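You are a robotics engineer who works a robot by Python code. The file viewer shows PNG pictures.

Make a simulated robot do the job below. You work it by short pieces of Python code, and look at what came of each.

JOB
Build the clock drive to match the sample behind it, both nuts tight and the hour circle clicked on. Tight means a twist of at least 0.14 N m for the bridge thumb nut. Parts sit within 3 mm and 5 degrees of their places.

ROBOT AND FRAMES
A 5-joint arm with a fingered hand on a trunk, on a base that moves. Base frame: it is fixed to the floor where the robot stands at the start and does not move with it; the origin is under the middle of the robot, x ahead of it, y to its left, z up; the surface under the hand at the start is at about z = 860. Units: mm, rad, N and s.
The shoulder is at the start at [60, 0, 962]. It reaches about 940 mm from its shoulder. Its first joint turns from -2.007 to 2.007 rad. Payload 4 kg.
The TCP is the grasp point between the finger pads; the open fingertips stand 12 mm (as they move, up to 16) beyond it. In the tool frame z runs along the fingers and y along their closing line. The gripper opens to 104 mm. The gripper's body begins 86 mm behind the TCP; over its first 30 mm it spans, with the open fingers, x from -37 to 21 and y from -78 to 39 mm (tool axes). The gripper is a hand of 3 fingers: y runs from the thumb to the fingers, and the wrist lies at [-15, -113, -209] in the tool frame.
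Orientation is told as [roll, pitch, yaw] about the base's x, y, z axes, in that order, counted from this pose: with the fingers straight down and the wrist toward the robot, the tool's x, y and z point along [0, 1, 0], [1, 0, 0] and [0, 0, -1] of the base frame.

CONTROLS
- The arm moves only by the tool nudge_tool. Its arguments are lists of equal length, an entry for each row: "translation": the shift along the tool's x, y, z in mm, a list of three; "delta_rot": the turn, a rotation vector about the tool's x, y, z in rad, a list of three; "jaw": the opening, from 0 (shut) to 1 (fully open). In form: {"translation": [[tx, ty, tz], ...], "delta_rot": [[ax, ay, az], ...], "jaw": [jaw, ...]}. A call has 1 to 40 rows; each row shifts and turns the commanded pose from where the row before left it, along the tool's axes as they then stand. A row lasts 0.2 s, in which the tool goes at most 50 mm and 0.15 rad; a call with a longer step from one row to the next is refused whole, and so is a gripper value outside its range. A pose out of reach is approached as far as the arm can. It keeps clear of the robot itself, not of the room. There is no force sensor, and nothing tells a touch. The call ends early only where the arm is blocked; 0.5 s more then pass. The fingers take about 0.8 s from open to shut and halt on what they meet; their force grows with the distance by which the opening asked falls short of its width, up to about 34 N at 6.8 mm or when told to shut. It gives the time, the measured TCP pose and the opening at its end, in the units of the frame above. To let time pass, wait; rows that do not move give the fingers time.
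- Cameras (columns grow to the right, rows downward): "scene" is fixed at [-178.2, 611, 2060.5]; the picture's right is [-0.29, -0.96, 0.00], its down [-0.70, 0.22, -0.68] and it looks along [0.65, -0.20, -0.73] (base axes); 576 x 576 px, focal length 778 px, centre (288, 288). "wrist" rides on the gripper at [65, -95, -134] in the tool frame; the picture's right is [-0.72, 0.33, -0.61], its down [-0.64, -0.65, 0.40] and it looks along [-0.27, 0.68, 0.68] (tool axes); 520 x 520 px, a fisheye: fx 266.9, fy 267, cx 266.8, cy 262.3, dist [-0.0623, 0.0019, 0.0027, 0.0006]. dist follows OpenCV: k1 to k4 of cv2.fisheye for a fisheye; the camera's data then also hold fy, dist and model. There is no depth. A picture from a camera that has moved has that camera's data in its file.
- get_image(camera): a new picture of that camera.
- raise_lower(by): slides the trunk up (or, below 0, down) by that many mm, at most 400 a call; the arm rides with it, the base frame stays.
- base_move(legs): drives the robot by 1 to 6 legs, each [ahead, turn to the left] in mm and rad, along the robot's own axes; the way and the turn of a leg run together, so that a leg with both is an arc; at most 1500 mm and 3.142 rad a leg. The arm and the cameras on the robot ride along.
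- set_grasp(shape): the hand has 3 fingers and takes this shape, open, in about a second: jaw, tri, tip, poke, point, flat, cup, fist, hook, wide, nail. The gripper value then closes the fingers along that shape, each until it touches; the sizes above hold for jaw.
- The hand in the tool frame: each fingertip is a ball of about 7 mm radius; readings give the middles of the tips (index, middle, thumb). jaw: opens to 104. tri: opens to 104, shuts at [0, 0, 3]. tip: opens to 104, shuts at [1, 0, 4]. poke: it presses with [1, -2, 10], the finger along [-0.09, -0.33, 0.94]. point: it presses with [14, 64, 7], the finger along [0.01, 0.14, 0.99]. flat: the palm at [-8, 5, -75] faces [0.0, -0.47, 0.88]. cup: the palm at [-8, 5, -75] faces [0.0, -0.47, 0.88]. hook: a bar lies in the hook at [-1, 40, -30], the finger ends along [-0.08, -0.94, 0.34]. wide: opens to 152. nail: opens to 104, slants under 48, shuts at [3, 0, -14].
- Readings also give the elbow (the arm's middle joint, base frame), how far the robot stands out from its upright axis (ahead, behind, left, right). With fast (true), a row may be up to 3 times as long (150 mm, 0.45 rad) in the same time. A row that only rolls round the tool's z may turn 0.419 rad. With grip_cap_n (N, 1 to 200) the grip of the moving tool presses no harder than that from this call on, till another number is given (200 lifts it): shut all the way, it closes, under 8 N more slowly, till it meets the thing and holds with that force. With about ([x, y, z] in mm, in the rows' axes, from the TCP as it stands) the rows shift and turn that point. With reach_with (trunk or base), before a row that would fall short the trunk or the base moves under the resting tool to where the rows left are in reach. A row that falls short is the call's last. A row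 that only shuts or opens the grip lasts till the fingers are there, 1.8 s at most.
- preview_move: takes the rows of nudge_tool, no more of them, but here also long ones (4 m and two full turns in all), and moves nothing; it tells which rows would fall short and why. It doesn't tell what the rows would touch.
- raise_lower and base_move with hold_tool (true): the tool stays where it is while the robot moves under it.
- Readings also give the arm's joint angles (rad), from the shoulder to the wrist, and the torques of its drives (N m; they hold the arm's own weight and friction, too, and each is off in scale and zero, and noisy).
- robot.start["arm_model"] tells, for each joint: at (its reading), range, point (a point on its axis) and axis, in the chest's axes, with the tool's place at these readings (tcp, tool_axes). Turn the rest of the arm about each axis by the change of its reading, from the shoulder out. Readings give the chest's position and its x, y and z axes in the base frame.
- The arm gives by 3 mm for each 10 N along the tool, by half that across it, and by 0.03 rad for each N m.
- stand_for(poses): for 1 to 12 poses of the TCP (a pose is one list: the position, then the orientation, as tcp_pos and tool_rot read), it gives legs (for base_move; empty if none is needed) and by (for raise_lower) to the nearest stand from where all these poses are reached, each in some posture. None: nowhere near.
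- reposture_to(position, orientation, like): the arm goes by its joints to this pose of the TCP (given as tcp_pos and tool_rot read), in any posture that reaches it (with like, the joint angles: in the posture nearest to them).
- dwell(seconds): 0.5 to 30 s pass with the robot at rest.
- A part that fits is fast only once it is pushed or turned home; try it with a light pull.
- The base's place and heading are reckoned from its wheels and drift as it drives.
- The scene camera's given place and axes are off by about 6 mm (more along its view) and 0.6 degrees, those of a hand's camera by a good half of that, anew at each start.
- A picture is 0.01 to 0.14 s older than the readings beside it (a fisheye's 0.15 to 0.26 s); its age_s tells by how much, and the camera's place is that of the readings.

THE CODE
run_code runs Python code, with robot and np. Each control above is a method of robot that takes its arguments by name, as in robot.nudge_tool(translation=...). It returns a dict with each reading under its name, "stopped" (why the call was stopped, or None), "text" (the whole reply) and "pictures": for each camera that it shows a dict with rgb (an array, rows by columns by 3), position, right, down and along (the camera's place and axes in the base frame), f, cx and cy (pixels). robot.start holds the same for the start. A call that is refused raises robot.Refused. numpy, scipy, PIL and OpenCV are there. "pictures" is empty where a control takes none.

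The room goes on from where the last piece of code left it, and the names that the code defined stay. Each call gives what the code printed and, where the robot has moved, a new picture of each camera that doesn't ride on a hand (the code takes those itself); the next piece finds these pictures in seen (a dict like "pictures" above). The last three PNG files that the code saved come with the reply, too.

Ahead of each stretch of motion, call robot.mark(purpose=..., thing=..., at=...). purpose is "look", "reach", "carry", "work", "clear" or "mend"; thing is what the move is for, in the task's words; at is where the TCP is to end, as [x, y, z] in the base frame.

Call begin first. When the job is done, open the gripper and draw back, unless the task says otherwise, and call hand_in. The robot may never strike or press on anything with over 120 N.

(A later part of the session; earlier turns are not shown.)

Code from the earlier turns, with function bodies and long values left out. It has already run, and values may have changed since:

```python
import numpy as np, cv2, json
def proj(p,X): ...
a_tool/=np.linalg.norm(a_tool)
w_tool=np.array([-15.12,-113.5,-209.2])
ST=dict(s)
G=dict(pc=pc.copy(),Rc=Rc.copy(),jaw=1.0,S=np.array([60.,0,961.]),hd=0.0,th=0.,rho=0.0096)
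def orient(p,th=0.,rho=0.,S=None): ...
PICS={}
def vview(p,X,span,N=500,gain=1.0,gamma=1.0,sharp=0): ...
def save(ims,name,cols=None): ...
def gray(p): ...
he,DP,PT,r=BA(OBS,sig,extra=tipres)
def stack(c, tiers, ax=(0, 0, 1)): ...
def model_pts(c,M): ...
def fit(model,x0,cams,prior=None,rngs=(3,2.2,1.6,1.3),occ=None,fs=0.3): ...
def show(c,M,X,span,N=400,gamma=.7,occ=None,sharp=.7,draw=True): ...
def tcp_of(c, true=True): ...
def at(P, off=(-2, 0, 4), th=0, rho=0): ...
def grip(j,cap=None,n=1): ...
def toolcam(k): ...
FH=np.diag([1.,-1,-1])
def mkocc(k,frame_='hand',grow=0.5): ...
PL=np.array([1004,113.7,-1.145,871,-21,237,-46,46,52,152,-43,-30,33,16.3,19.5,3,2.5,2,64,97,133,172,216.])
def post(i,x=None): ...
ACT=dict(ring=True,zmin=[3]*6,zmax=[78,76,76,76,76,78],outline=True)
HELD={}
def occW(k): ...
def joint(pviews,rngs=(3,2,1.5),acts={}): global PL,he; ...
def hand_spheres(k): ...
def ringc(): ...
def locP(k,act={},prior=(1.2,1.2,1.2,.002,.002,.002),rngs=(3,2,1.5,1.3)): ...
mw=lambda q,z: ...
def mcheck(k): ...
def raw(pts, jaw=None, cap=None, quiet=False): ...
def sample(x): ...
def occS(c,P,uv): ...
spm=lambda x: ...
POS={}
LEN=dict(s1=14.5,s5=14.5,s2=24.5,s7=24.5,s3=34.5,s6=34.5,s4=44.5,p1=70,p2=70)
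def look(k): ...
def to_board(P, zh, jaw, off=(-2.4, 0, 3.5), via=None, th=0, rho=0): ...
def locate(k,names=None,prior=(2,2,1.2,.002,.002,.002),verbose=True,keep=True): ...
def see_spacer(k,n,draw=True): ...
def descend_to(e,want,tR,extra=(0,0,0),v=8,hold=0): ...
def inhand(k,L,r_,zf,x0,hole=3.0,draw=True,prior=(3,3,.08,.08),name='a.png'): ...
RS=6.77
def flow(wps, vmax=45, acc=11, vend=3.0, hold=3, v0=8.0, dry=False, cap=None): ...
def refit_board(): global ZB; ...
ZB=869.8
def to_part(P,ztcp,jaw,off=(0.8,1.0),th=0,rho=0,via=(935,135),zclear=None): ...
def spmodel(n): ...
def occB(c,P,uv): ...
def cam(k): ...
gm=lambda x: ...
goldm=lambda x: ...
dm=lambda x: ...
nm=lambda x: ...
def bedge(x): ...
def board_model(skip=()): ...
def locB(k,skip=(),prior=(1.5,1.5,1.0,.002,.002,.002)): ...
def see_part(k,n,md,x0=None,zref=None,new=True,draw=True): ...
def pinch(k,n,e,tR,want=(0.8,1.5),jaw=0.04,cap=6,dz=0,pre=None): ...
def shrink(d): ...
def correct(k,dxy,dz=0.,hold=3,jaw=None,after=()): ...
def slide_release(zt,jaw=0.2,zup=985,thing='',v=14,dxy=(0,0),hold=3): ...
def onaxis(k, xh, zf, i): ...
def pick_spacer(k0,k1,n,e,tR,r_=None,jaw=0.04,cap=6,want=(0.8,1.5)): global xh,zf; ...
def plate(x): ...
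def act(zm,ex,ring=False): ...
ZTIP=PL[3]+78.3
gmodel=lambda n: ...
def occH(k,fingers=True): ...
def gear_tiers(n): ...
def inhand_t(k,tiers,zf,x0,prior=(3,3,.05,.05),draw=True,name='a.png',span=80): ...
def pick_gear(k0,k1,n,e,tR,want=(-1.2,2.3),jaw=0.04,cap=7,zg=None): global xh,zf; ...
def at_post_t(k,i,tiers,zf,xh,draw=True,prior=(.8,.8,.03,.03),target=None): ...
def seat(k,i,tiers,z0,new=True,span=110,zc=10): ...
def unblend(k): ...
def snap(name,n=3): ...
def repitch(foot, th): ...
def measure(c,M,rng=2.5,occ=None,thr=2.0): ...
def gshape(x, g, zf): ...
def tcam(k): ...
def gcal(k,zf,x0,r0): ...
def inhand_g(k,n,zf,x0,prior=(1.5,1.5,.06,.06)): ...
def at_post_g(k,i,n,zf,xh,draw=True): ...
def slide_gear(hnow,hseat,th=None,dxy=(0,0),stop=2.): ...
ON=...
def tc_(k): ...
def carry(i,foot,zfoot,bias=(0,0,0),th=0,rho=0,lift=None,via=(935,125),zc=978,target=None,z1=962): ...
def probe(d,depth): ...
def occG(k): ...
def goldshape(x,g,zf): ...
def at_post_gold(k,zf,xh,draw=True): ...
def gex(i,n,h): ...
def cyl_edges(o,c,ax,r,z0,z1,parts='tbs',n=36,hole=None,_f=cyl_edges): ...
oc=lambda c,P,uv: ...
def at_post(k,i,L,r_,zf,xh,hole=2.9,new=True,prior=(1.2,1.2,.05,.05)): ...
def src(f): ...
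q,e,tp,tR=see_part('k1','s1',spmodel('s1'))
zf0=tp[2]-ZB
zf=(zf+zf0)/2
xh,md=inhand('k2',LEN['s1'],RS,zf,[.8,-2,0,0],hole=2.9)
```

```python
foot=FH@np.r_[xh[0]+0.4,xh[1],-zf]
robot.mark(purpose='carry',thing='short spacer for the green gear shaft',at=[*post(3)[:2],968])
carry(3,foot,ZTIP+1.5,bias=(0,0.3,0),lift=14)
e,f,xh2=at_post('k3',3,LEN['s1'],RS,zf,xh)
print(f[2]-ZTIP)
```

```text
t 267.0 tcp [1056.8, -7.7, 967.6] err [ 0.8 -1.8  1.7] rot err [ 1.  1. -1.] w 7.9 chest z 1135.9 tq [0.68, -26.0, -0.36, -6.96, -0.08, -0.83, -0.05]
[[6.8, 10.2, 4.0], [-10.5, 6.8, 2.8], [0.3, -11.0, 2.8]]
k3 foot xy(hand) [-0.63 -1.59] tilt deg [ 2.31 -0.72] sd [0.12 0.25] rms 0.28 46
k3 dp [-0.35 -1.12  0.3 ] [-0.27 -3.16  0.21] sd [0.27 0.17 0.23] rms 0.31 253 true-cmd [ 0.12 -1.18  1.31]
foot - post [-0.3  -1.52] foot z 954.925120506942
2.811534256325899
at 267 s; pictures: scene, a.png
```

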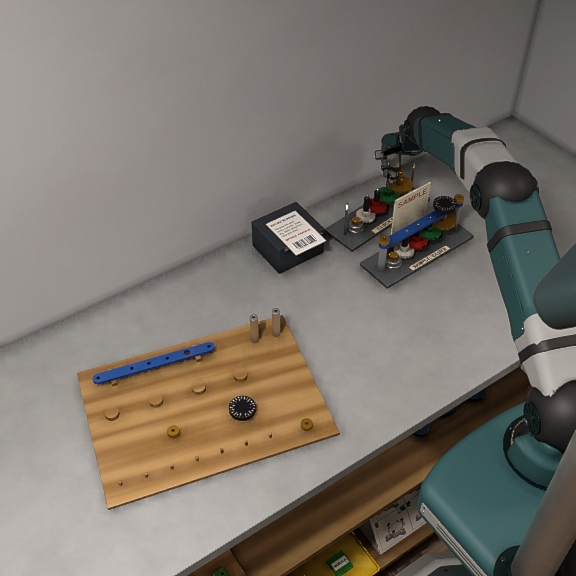

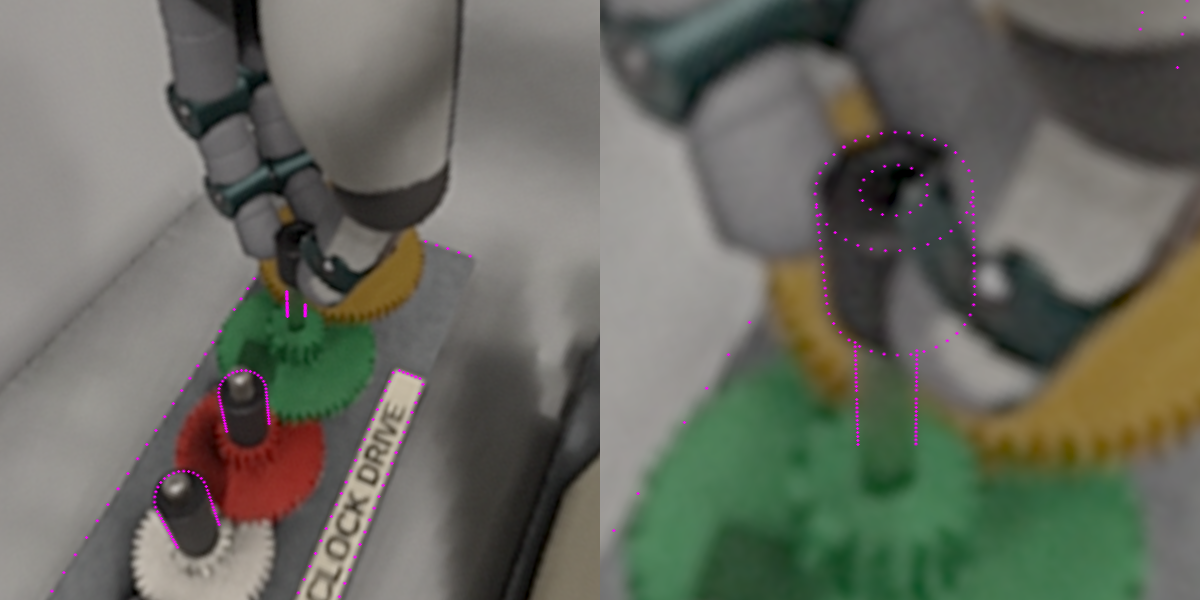

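```python
correct('k3',np.array([0.15,-0.1])-e[:2],dz=-1.3)
e,f,xh2=at_post('k4',3,LEN['s1'],RS,zf,xh2)
print(f[2]-ZTIP)
```

```text
correct: tang 1.45 (cmd 0.80) rad 0.35 (cmd 0.00)
t 268.1 tcp [1056.3, -7.5, 966.5] err [ 0.2 -2.4  1.9] rot err [ 1. -1. -2.] w 6.2 chest z 1135.9 tq [0.53, -24.47, -0.15, -6.23, -0.12, -0.62, -0.05]
[[6.8, 10.2, 4.0], [-11.0, 8.7, 3.3], [0.7, -11.5, 3.5]]
k4 foot xy(hand) [-0.5 -1.2] tilt deg [ 2.11 -0.66] sd [0.14 0.29] rms 0.30 44
k4 dp [-0.01 -1.2   1.22] [ 0.22 -1.16 -0.57] sd [0.26 0.18 0.22] rms 0.32 246 true-cmd [ 0.22 -1.95  2.01]
foot - post [-0.54 -1.32] foot z 954.3299582996897
2.216372049073584
at 268 s; pictures: scene, a.png
```

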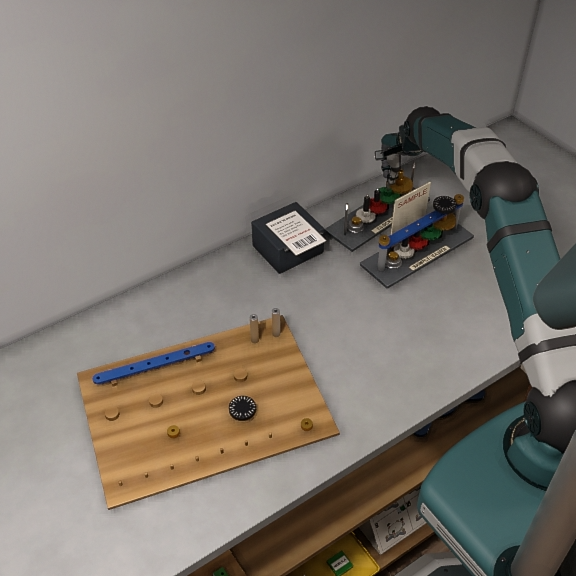

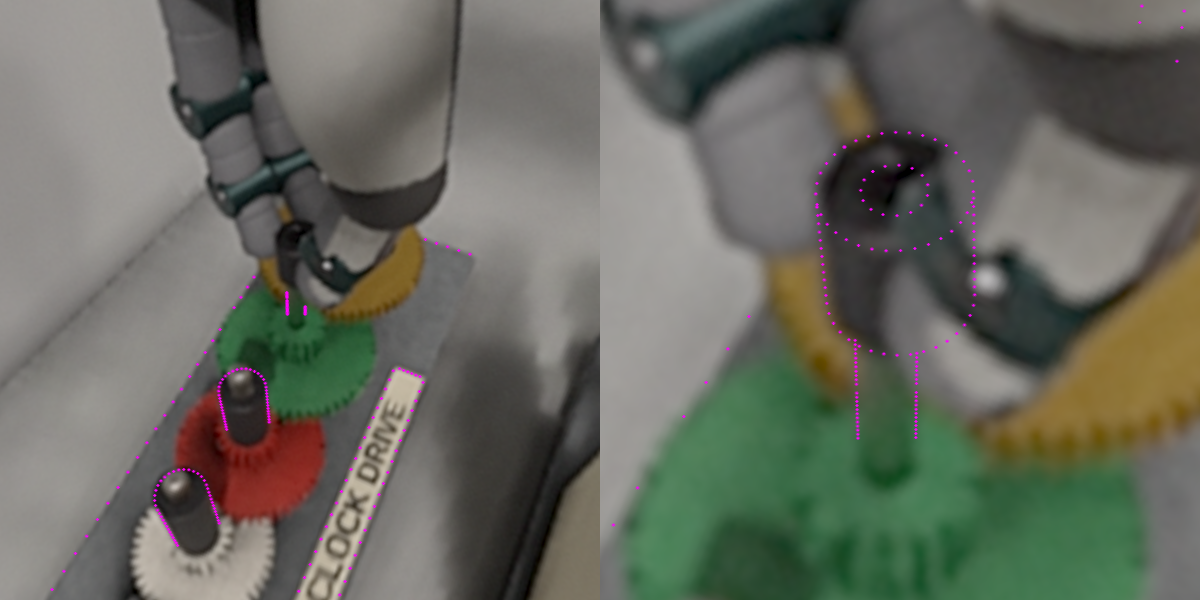

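```python
p0=G['pc'].copy();d=np.array([0.5,0.8,-0.7])
raw([p0+d*.65,p0+d]+[p0+d]*3)
e,f,xh2=at_post('k5',3,LEN['s1'],RS,zf,xh2)
print(f[2]-ZTIP)
```

```text
t 269.2 tcp [1055.3, -4.7, 965.4] err [-1.3 -0.4  1.5] rot err [ 2.  1. -3.] w 7.2 chest z 1135.9 tq [0.97, -26.13, -0.18, -6.93, -0.07, -0.81, -0.08]
[[6.8, 10.2, 4.0], [-10.7, 7.9, 4.0], [-0.4, -11.7, 2.5]]
k5 foot xy(hand) [-1.1  -1.12] tilt deg [ 4.45 -0.61] sd [0.12 0.23] rms 0.29 50
k5 dp [-0.04 -0.13  0.29] [ 0.14 -3.07 -1.11] sd [0.3  0.18 0.26] rms 0.32 243 true-cmd [-0.52 -0.98  1.28]
foot - post [-0.89 -0.14] foot z 952.8910658246853
0.7774795740691616
at 269 s; pictures: scene, a.png
```

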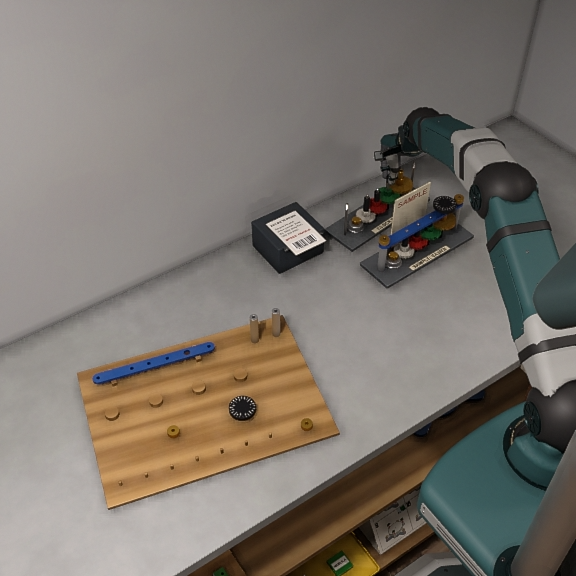

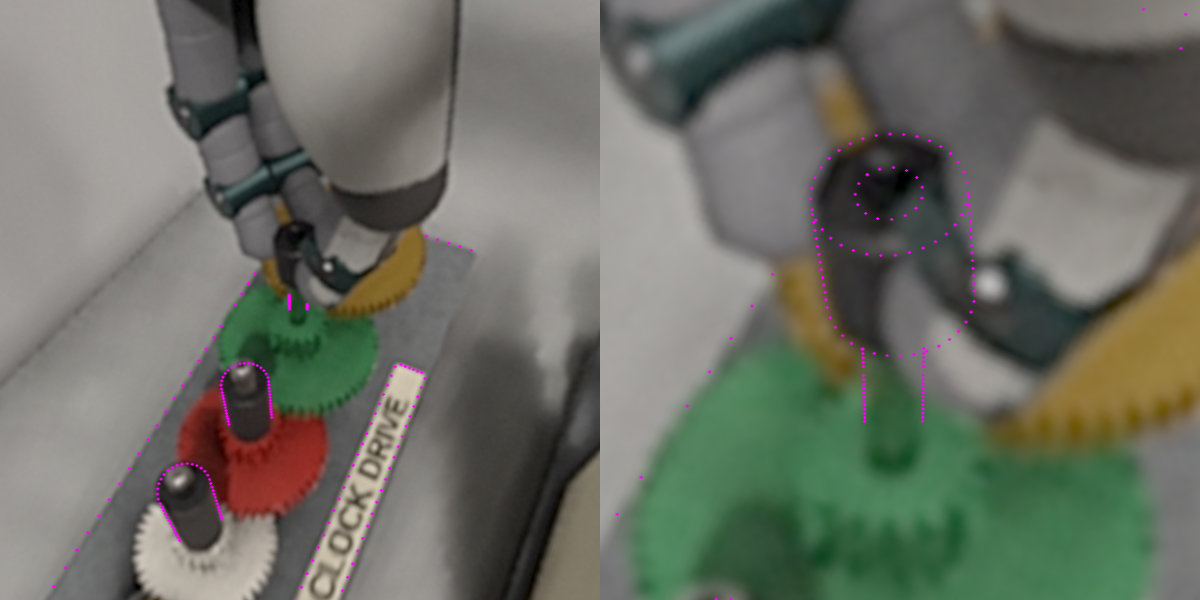

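```python
probe([0.7,0.1],6.5)
e,f,xh2=at_post('k6',3,LEN['s1'],RS,zf,xh2)
print(f[2]-ZTIP)
```

```text
t 270.9 tcp [1056.4, -6.4, 961.0] err [-0.9 -2.2  3.6] rot err [ 2.  1. -4.] w 8.0 chest z 1135.9 tq [1.58, -26.05, -0.25, -6.96, -0.08, -0.91, -0.07]
[[6.8, 10.2, 4.0], [-10.7, 7.9, 4.0], [-0.4, -11.7, 2.5]]
k6 foot xy(hand) [-0.35 -0.69] tilt deg [ 0.86 -1.3 ] sd [0.16 0.29] rms 0.30 48
k6 dp [-0.72 -0.57  0.55] [-0.11 -3.56 -1.09] sd [0.39 0.22 0.32] rms 0.37 230 true-cmd [-0.75 -1.78  1.84]
foot - post [-0.77 -0.06] foot z 946.9510369864561
-5.16254926416002
at 271 s; pictures: scene, a.png
```

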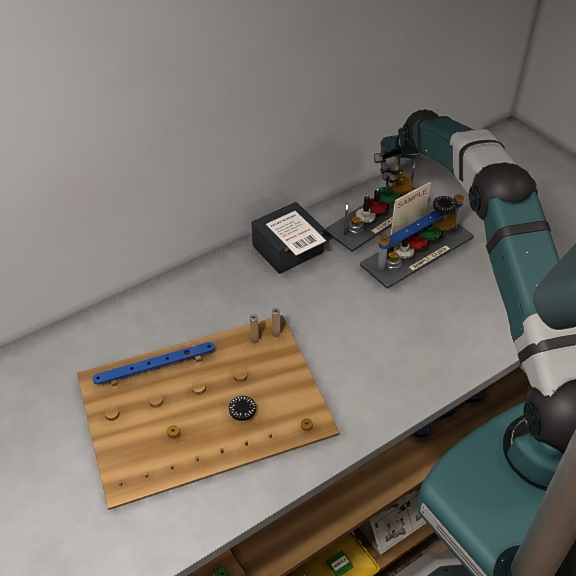

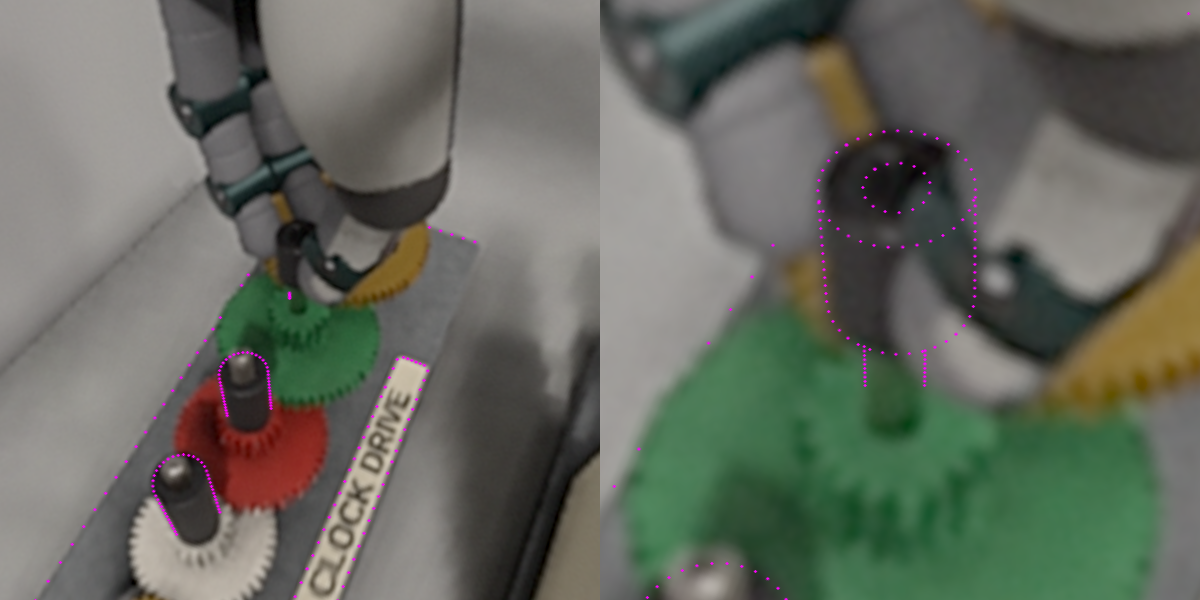

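```python
slide_release(942,thing='short spacer on the green gear shaft',dxy=(0.3,0),zup=988)
ACT['zmax'][3]=0; ACT['extra'].append((3,[(6.7,53.4,68,'Ts')]))
look('k7');M=locP('k7');c=cam('k7')
save([show(c,M,post(3)+[0,0,55],190,600,occ=occW('k7')),show(c,M,post(3)+[0,0,60],70,600,occ=occW('k7'))],'a.png')
```

```text
t 272.0 tcp [1057.2, -4.7, 942.2] err [-0.4 -0.5  0.2] rot err [ 2.  1. -4.] w 8.0 chest z 1135.9 tq [0.63, -26.43, -0.35, -6.97, -0.12, -0.85, -0.02]
grip t 273.0 w 19.8 [[6.5, 17.2, 3.8], [-11.3, 16.8, 2.6], [0.0, -17.2, 3.0]]
t 274.5 tcp [1057.5, -3.9, 989.7] err [-0.1  0.3  1.7] rot err [ 2. -1. -4.] w 20.1 chest z 1135.9 tq [0.8, -25.8, -0.3, -7.06, -0.13, -0.85, -0.06]
k7 dp [-0.66  0.17 -0.19] [-0.18 -5.7  -1.15] sd [0.27 0.18 0.22] rms 0.29 270 true-cmd [ 0.16 -0.05  0.77]
at 275 s; pictures: scene, a.png
```

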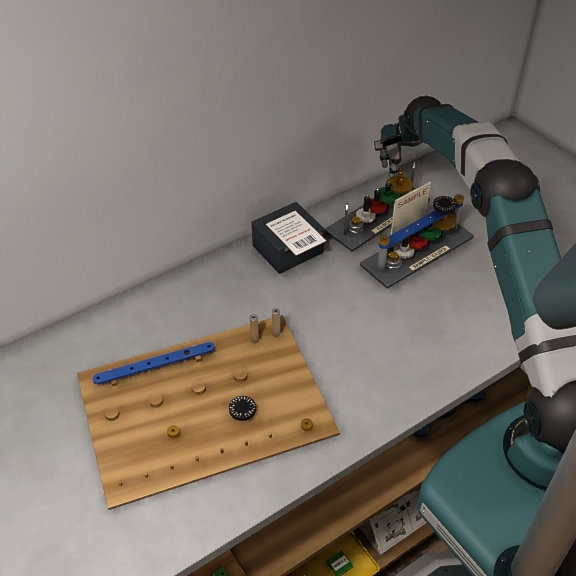

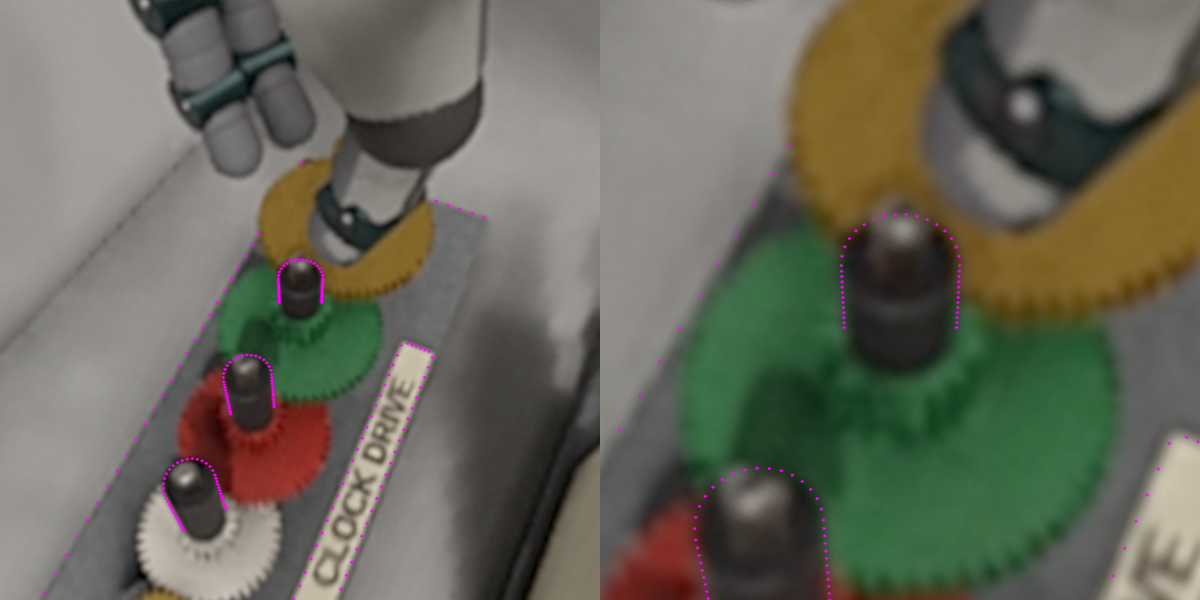

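```python
ks=['v3','v4','m1','m2','m3','a1','a2','g1','b1']
cs=[cam(k) for k in ks]
def pm(x): return stack([x[0],x[1],0],[(x[4],ZB,ZB+x[5],'tbs',2.9)])+stack([x[2],x[3],0],[(x[4],ZB,ZB+x[5],'tbs',2.9)])
x,sd,rms,n=fit(pm,[*POS['p1'],*POS['p2'],8,70],cs,prior=[3,3,3,3,1,2],occ=lambda c,P,uv:mkocc(c['key'],'world')(c,P,uv))
print(x,sd,rms,n)
save([show(cam(k),pm(x),[771,365,905],130,400) for k in ks[:8]],'a.png',4)
print(a_tool,w_tool)
for th in (0,.05,.1,.15):
  for z in (1035,937):
    p=np.r_[post(5)[:2],z];R=orient(p,th,0);w=p+R@w_tool;print(th,z,np.linalg.norm(w-G['S']))
```

```text
[768.87 387.48 771.3  342.7    8.03  68.9 ] [0.16 0.08 0.15 0.07 0.06 0.12] 0.38073733744248656 637
[0.  0.6 0.8] [ -15.12 -113.5  -209.2 ]
0 1035 698.8156131964171
0 937 690.3350528888739
0.05 1035 687.7149505900239
0.05 937 679.9515844437806
0.1 1035 676.8748946251725
0.1 937 669.9287920151185
0.15 1035 666.3359087168919
0.15 937 660.3087078615173
at 275 s; pictures: a.png
```

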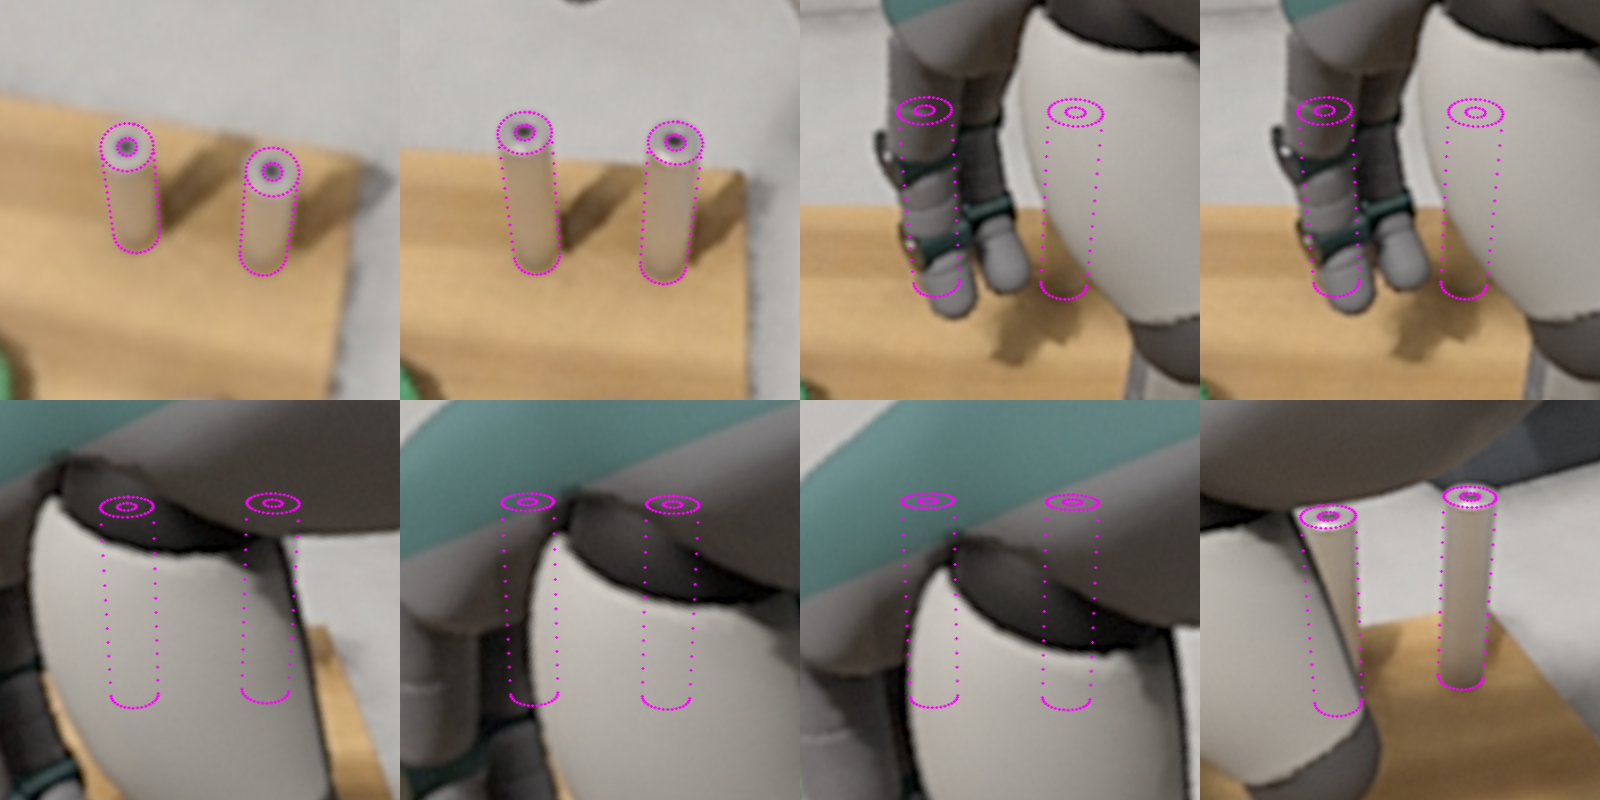

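```python
POS['p1']=x[:2].copy();POS['p2']=x[2:4].copy();LEN['p1']=LEN['p2']=69.2
def studm(i,h=90): return stack(post(i),[(2.9,0,h,'ts')])
ims=[show(cam(k),studm(0),post(0)+[0,0,82],50,400,gamma=.9) for k in ['m6','m7','m14','d3']]+[show(cam(k),studm(5),post(5)+[0,0,82],50,400,gamma=.9) for k in ['m6','m14','c3','c5']]
save(ims,'a.png',4)
ims=[show(cam(k),studm(0),post(0)+[0,0,82],50,400,gamma=.9) for k in ['e5','m10','k7','j10']]+[show(cam(k),studm(5),post(5)+[0,0,82],50,400,gamma=.9) for k in ['m5','h6','h3','v2']]
save(ims,'b.png',4)
```

```text
at 275 s; pictures: a.png, b.png
```

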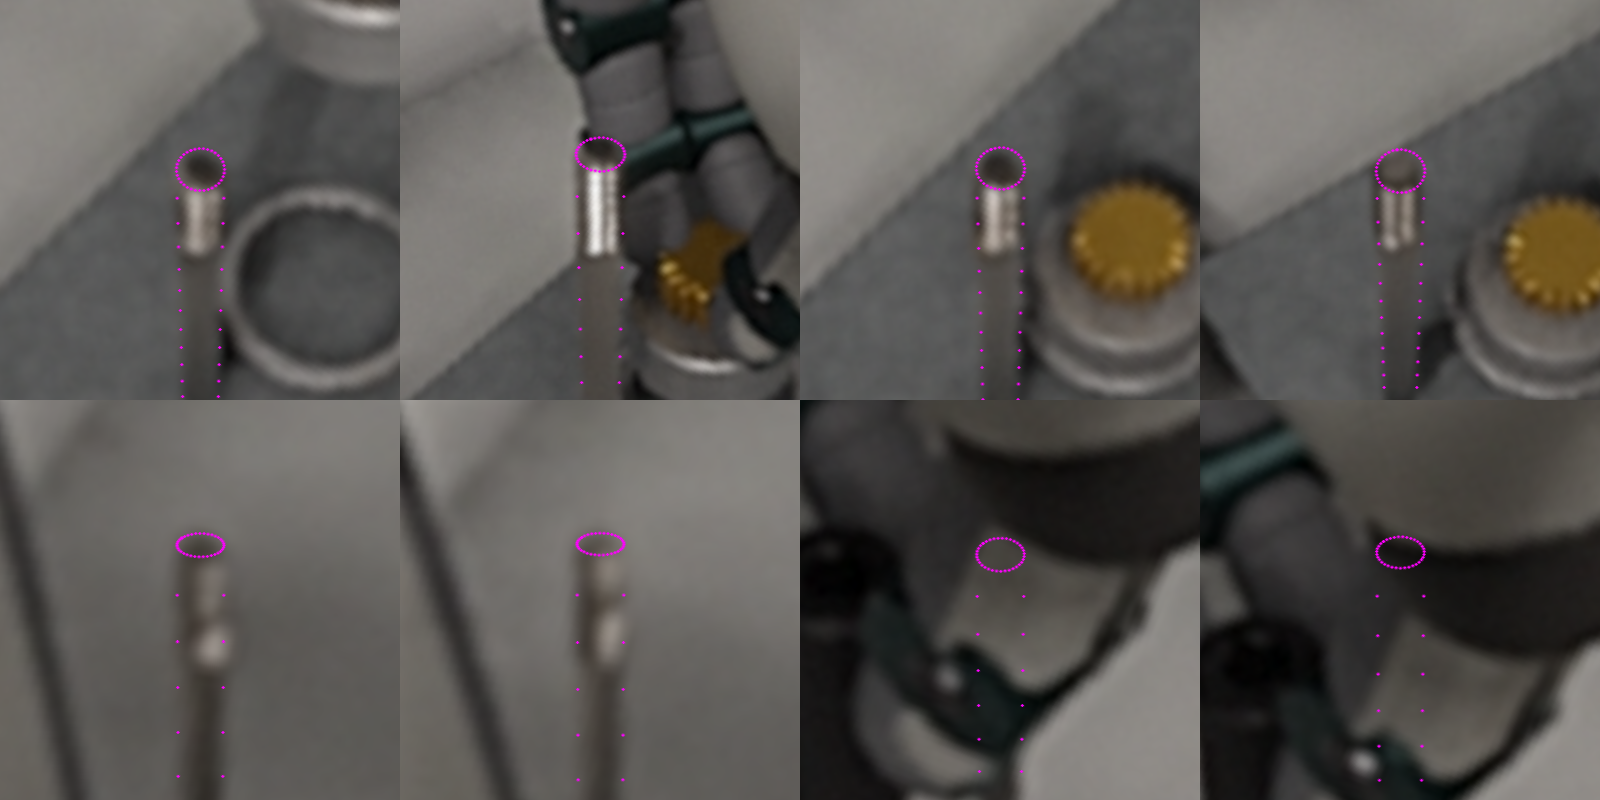

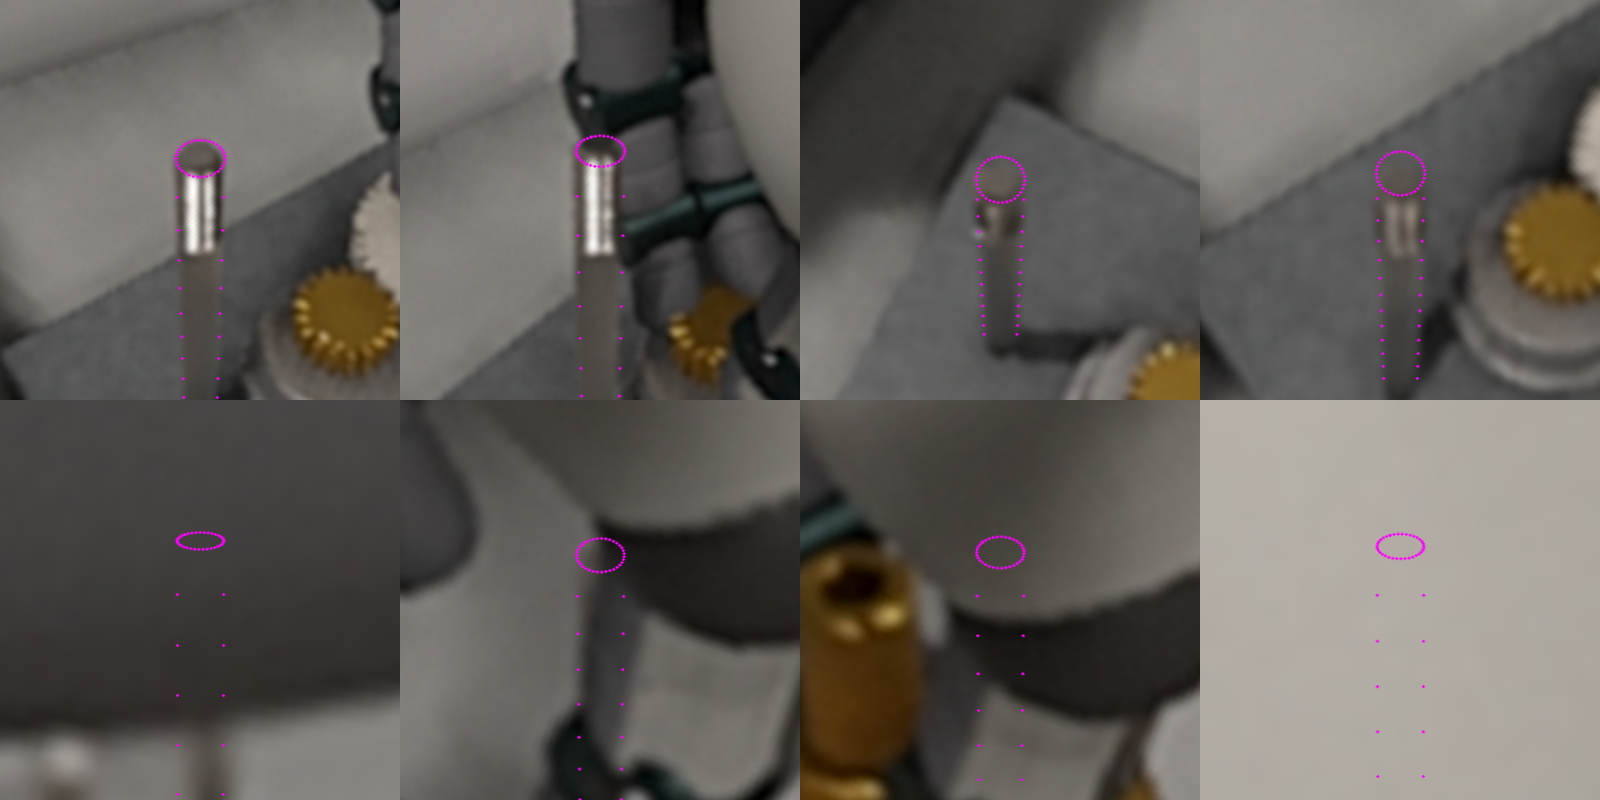

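```python
ZSTUD=PL[3]+90
_bm0=board_model
def board_model(skip=()):
    M=_bm0(skip)
    for n in sorted(ON-set(skip)):
        if n[0]=='p': M+=stack([*POS[n],0],[(8.03,ZB,ZB+LEN[n],'tbs',2.9)])
    return M
def spmodel(n): return lambda x:stack([x[0],x[1],0],[(8.03 if n[0]=='p' else RS,ZB,ZB+LEN[n],'tbs',2.9)])
th=0.08;P=POS['p2'];zt=ZB+61
tgt=at([*P,zt],(-0.8,0.,0),th,0);p0=G['pc'];via=np.array([935.,135]);u=tgt[:2]-via;u/=np.linalg.norm(u);w_=via-p0[:2];w_/=np.linalg.norm(w_)
j=0.34
wps=[[*(p0[:2]+w_*35),995,0,0,j],[*via,1000,0.03,0,j],[*(tgt[:2]-u*70),985,th,0,j],[*(tgt[:2]-u*6),962,th,0,j],[*(tgt[:2]-u*.5),zt+14,th,0,j],[*tgt,th,0,j]]
robot.mark(purpose='reach',thing='pillar for the far stud',at=tgt.tolist())
flow(wps)
q,e,tp,tR=see_part('p1_','p2',spmodel('p2'),zref=ZB+58)
```

```text
t 278.4 tcp [770.7, 341.8, 932.8] err [-0.2 -1.6  2. ] rot err [-4.  0. -1.] w 33.9 chest z 1135.9 tq [0.8, -18.98, -0.39, -4.72, -0.1, -0.95, -0.04]
p1_ dp [-2.   -1.02  0.16] [0.46 0.58 0.29] sd [0.23 0.15 0.15] rms 0.32 341 true-cmd [-1.92 -1.57  1.19]
p2 now [771.45 342.59] was [771.3 342.7] [0.11 0.07] rms 0.37 88 foot in tool [-0.59  2.19  4.38]
at 278 s; pictures: scene, a.png
```

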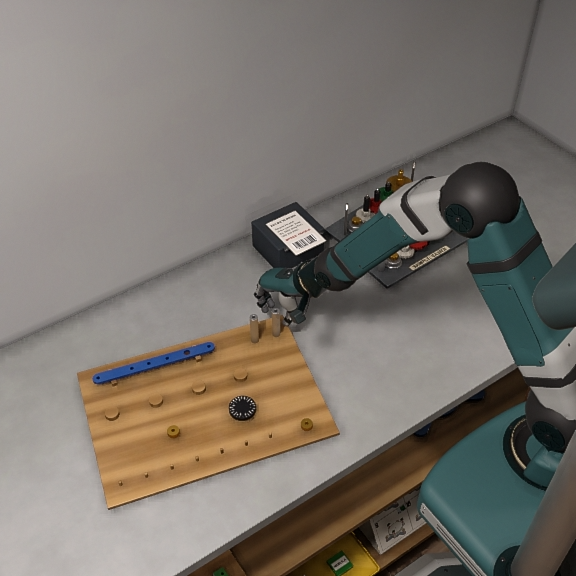

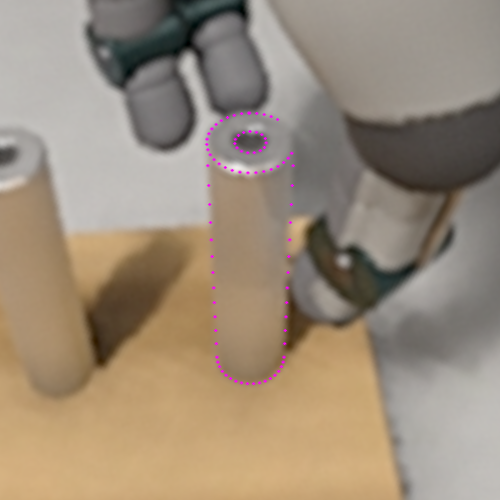

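```python
def hand_guess(k,Pw):
    tp,tR=tcp_of(cam(k));f=FH@tR.T@(np.array(Pw)-tp);a=FH@tR.T@np.array([0,0,1.]);return -f[2],np.array([f[0],f[1],a[0]/a[2],a[1]/a[2]])
grip(0.04,cap=7);raw([G['pc']]*2,quiet=True);print(ST['fingertips'])
look('p2_');ON.discard('p2');locB('p2_')
zf,x0=hand_guess('p2_',[*q,ZB]);print(zf,x0)
xh,md=inhand('p2_',LEN['p2'],8.03,zf,x0,hole=2.9)
```

```text
grip t 279.5 w 12.1 [[6.8, 12.3, 4.2], [-10.9, 12.0, 3.3], [-1.6, -12.1, 1.9]]
[[6.1, 12.0, 3.9], [-11.1, 10.3, 2.6], [-1.6, -12.1, 1.9]]
p2_ dp [-2.31 -1.18  0.53] [0.31 0.08 0.02] sd [0.19 0.13 0.14] rms 0.29 264 true-cmd [-2.11 -1.78  1.63]
62.6560881593414 [-0.46  2.16 -0.   -0.08]
p2_ foot xy(hand) [-0.93  2.61] tilt deg [-1.14 -5.46] sd [0.1  0.11] rms 0.29 71
at 280 s; pictures: scene, a.png
```

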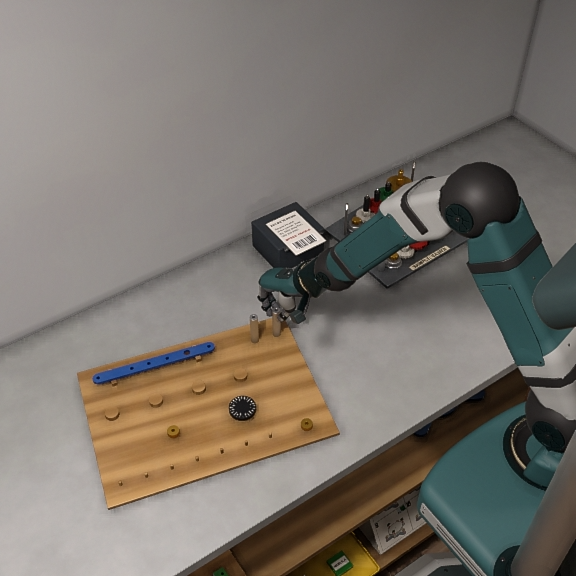

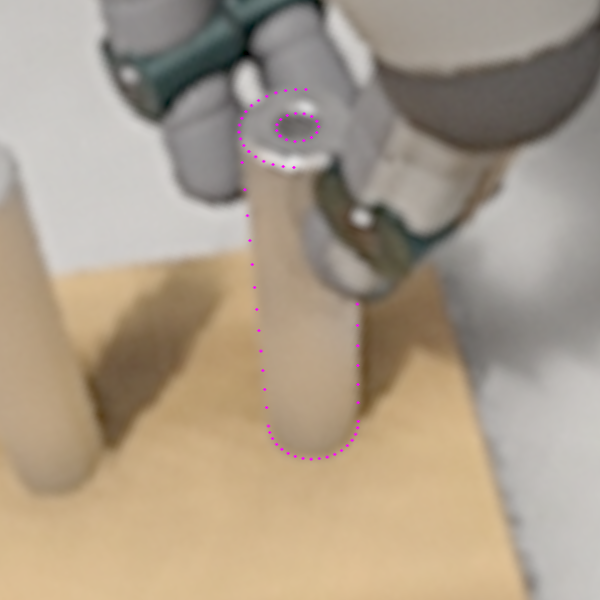

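```python
def at_stud(k,i,L,r_,zf,xh,hole=2.9,new=True,prior=(2,2,.05,.05)):
    if new: look(k);print(ST['fingertips'])
    xh,md=inhand(k,L,r_,zf,xh,hole=hole,draw=False,prior=prior)
    HELD[k]=stack([xh[0],xh[1],-zf],[(r_,0,L)],ax=(xh[2],xh[3],1))
    M=locP(k);c=cam(k);tp,tR=tcp_of(c);f=tp+tR@FH@np.r_[xh[:2],-zf];e=f-post(i);a=tR@FH@[xh[2],xh[3],1]
    print('foot - post',e[:2],'foot above stud %.1f'%(f[2]-ZSTUD),'world tilt deg',np.degrees(a[:2]/a[2]))
    H=stack(f,[(r_,0,L,'tbs',hole)],ax=a)
    save([show(c,M+H,f+[0,0,-15],230,600,occ=occW(k)),show(c,studm(i)+H,f+[0,0,0],60,600,gamma=.7)],'a.png')
    return e,f,xh
foot=FH@np.r_[xh[:2],-zf]
robot.mark(purpose='carry',thing='pillar for the far stud',at=[*post(5)[:2],ZSTUD+66])
carry(5,foot,ZSTUD+3,bias=(0,0.8,0),th=0.08,lift=30,zc=982)
e,f,xh2=at_stud('p3_',5,LEN['p2'],8.03,zf,xh)
```

```text
t 284.8 tcp [1089.3, -80.2, 1031.5] err [-1.3 -0.7  2. ] rot err [ 3. -1. -1.] w 10.9 chest z 1135.9 tq [0.82, -27.46, -0.39, -7.25, -0.08, -0.92, -0.08]
[[6.1, 12.0, 3.9], [-9.5, 11.2, 3.2], [-1.6, -12.1, 1.9]]
p3_ foot xy(hand) [-2.45  2.31] tilt deg [ 0.12 -5.23] sd [0.18 0.19] rms 0.39 69
p3_ dp [-2.72 -0.16  0.31] [ 0.07 -6.74 -0.07] sd [0.38 0.23 0.26] rms 0.31 259 true-cmd [-1.3  -0.42  1.59]
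foot - post [-0.78 -1.11] foot above stud 4.6 world tilt deg [ 0.18 -0.04]
at 285 s; pictures: scene, a.png
```

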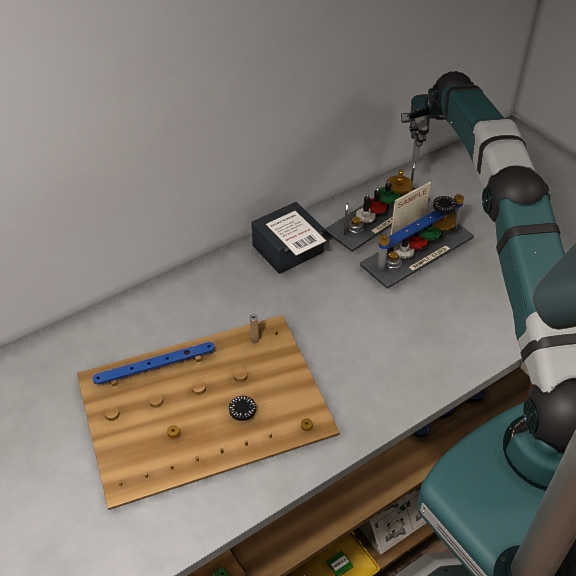

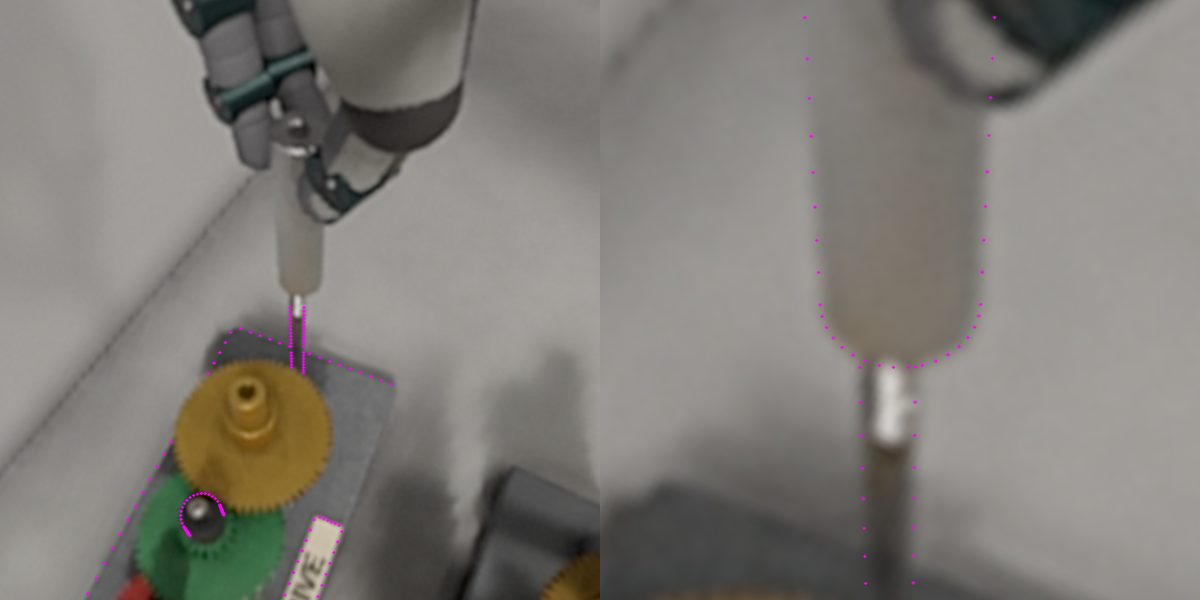

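```python
def prof(k,i,h0=66,h1=88):
    c=cam(k);o=np.array(c['position']);P=post(i);d=(o-P)[:2];d/=np.linalg.norm(d);t=np.array([-d[1],d[0]])
    hs=np.arange(h0,h1,.25);out=[]
    g=gray(c)
    for h in hs:
        pts=np.array([[*(P[:2]+2.8*(d*np.cos(a)+t*np.sin(a))),P[2]+h] for a in np.linspace(-.6,.6,7)])
        uv=proj(c,pts);out.append(cv2.remap(g.astype(np.float32),uv[None,:,0].astype(np.float32),uv[None,:,1].astype(np.float32),cv2.INTER_CUBIC).mean())
    out=np.array(out);dd=np.gradient(out);j=np.argmax(dd);w=np.clip(dd-dd[j]*.5,0,None)*(abs(hs-hs[j])<3);el=np.degrees(np.arctan2(o[2]-P[2]-77,np.linalg.norm((o-P)[:2])))
    return (w*hs).sum()/w.sum(),el
for k in ['m6','m7','m10','m14','d3','e5','j10','d4','j9']: print(k,np.round(prof(k,0),2))
print(np.round(prof('p3_',5),2))
```

```text
m6 [72.61 62.76]
m7 [74.97 47.83]
m10 [75.17 44.04]
m14 [73.55 61.84]
d3 [73.51 64.61]
e5 [74.45 52.96]
j10 [70.   66.49]
d4 [73.95 62.22]
j9 [72.39 65.91]
[72.24 57.67]
at 285 s; pictures: none, as the robot has not moved
```

```python
p0=G['pc'].copy();d=np.array([0.7,1.0,-3.0])
raw([p0+d*.5,p0+d*.85,p0+d]+[p0+d]*3)
e,f,xh2=at_stud('p4_',5,LEN['p2'],8.03,zf,xh2,prior=(.6,.6,.01,.01))
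```

```text
t 286.1 tcp [1089.9, -79.1, 1029.8] err [-1.4 -0.6  3.3] rot err [ 3. -1. -3.] w 10.9 chest z 1135.9 tq [0.79, -27.34, -0.16, -7.27, -0.08, -0.92, -0.06]
[[6.1, 12.0, 3.9], [-11.7, 10.2, 3.7], [-0.5, -13.2, 2.8]]
p4_ foot xy(hand) [-3.12  1.78] tilt deg [ 1.   -4.51] sd [0.21 0.24] rms 0.48 70
p4_ dp [-1.88 -0.11  0.41] [ 0.72 -7.65 -0.23] sd [0.36 0.29 0.24] rms 0.31 264 true-cmd [-1.48 -0.4   2.04]
foot - post [ 0.16 -0.8 ] foot above stud 2.1 world tilt deg [-0.37  0.9 ]
at 286 s; pictures: scene, a.png
```

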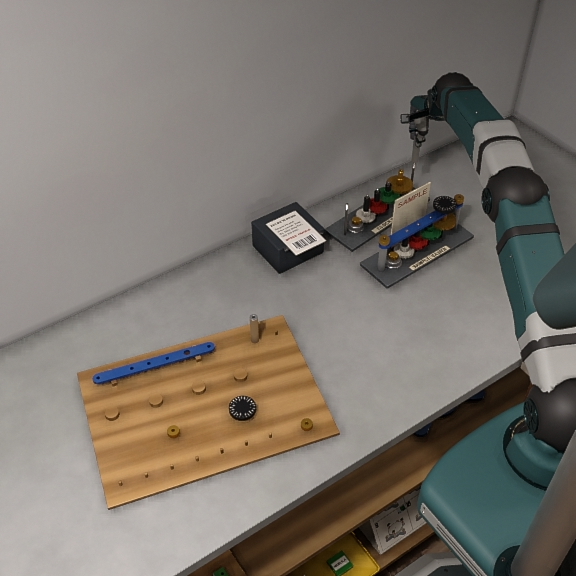

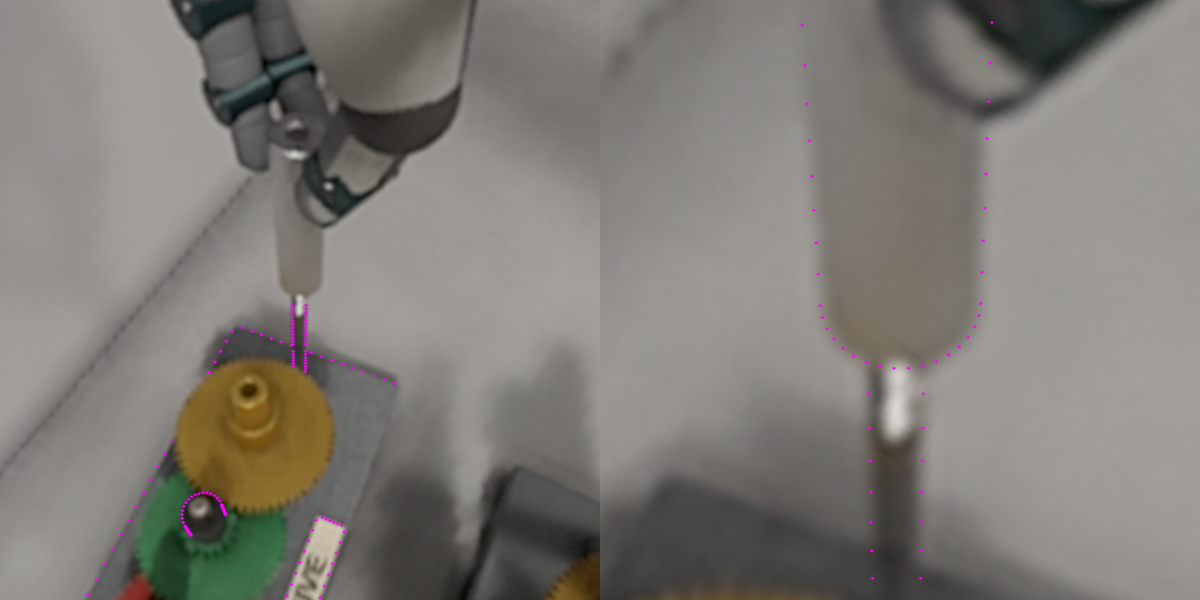

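```python
def enh(c,M,X,span,N=600,lo=2,hi=98):
    v=vview(c,X,span,N,gamma=1,sharp=.3);im=v['rgb'].astype(float);a,b=np.percentile(im,[lo,hi]);im=np.ascontiguousarray(np.clip((im-a)/(b-a)*255,0,255).astype(np.uint8))
    for cu in model_pts(c,M):
        for q in proj(v,cu): cv2.circle(im,tuple(np.round(q*16).astype(int)),14,(255,0,255),-1,cv2.LINE_AA,4)
    return im
mdp=lambda x:stack([x[0],x[1],-zf],[(8.03,0,LEN['p2'],'tbs',2.9)],ax=(x[2],x[3],1))
xa=np.array([-2.45,2.31,np.radians(.12),np.radians(-5.23)])
ims=[]
for k,xx in (('p2_',xh),('p3_',xa),('p4_',xa),('p4_',xh2)):
    ims.append(enh(toolcam(k),mdp(xx),[0,0,-30],62,500,10,95))
save(ims,'a.png')
```

```text
at 286 s; pictures: a.png
```

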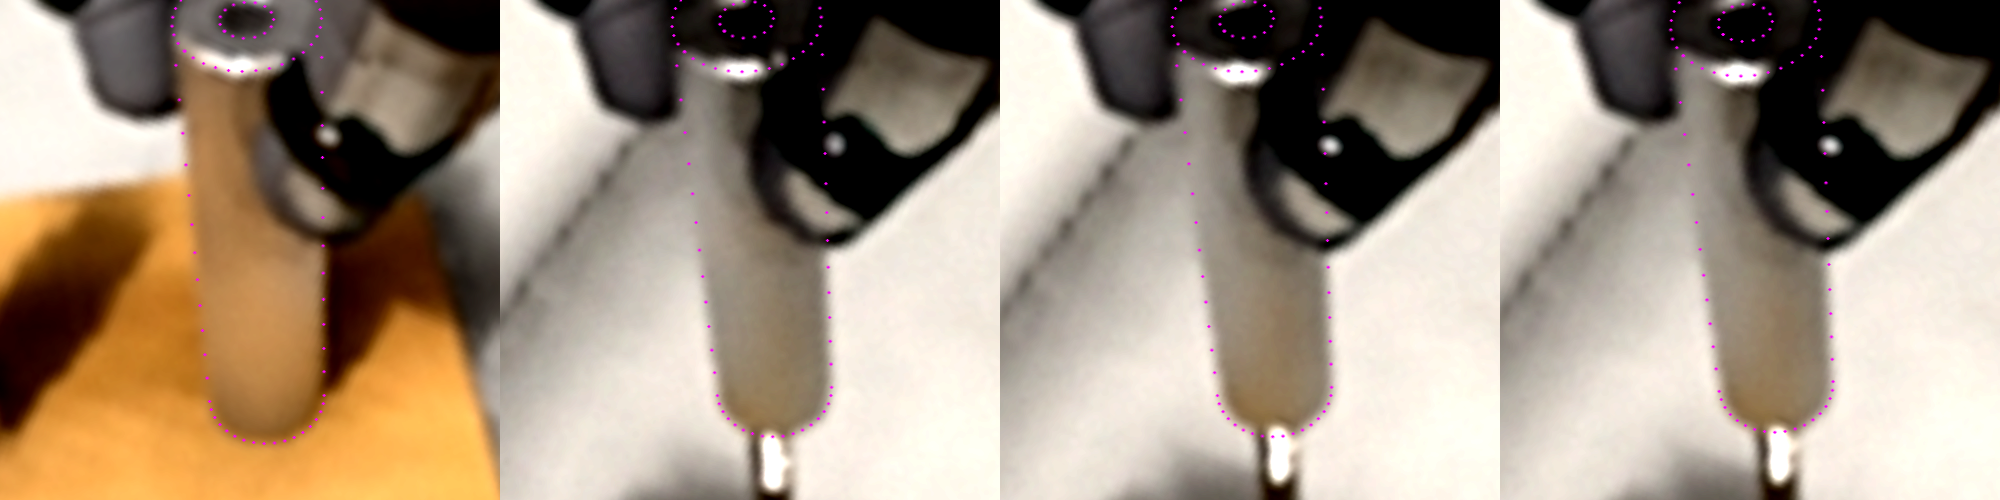

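```python
probe([0.0,0.4],7.5)
e,f,xh3=at_stud('p5_',5,LEN['p2'],8.03,zf,xh2,prior=(.8,.8,.015,.015))
```

```text
t 287.8 tcp [1092.4, -79.0, 1020.9] err [ 1.1 -0.9  1.9] rot err [ 3. -1. -3.] w 10.9 chest z 1135.9 tq [0.75, -27.98, -0.18, -7.31, -0.07, -1.03, -0.04]
[[6.1, 12.0, 3.9], [-11.7, 10.2, 3.7], [-0.5, -13.2, 2.8]]
p5_ foot xy(hand) [-2.65  2.8 ] tilt deg [ 0.99 -5.56] sd [0.16 0.17] rms 0.36 72
p5_ dp [-0.49 -1.35  0.  ] [ 4.11 -6.82 -0.14] sd [0.34 0.41 0.24] rms 0.31 258 true-cmd [ 0.01 -1.52  1.32]
foot - post [ 0.67 -0.7 ] foot above stud -6.2 world tilt deg [0.72 0.54]
at 288 s; pictures: scene, a.png
```

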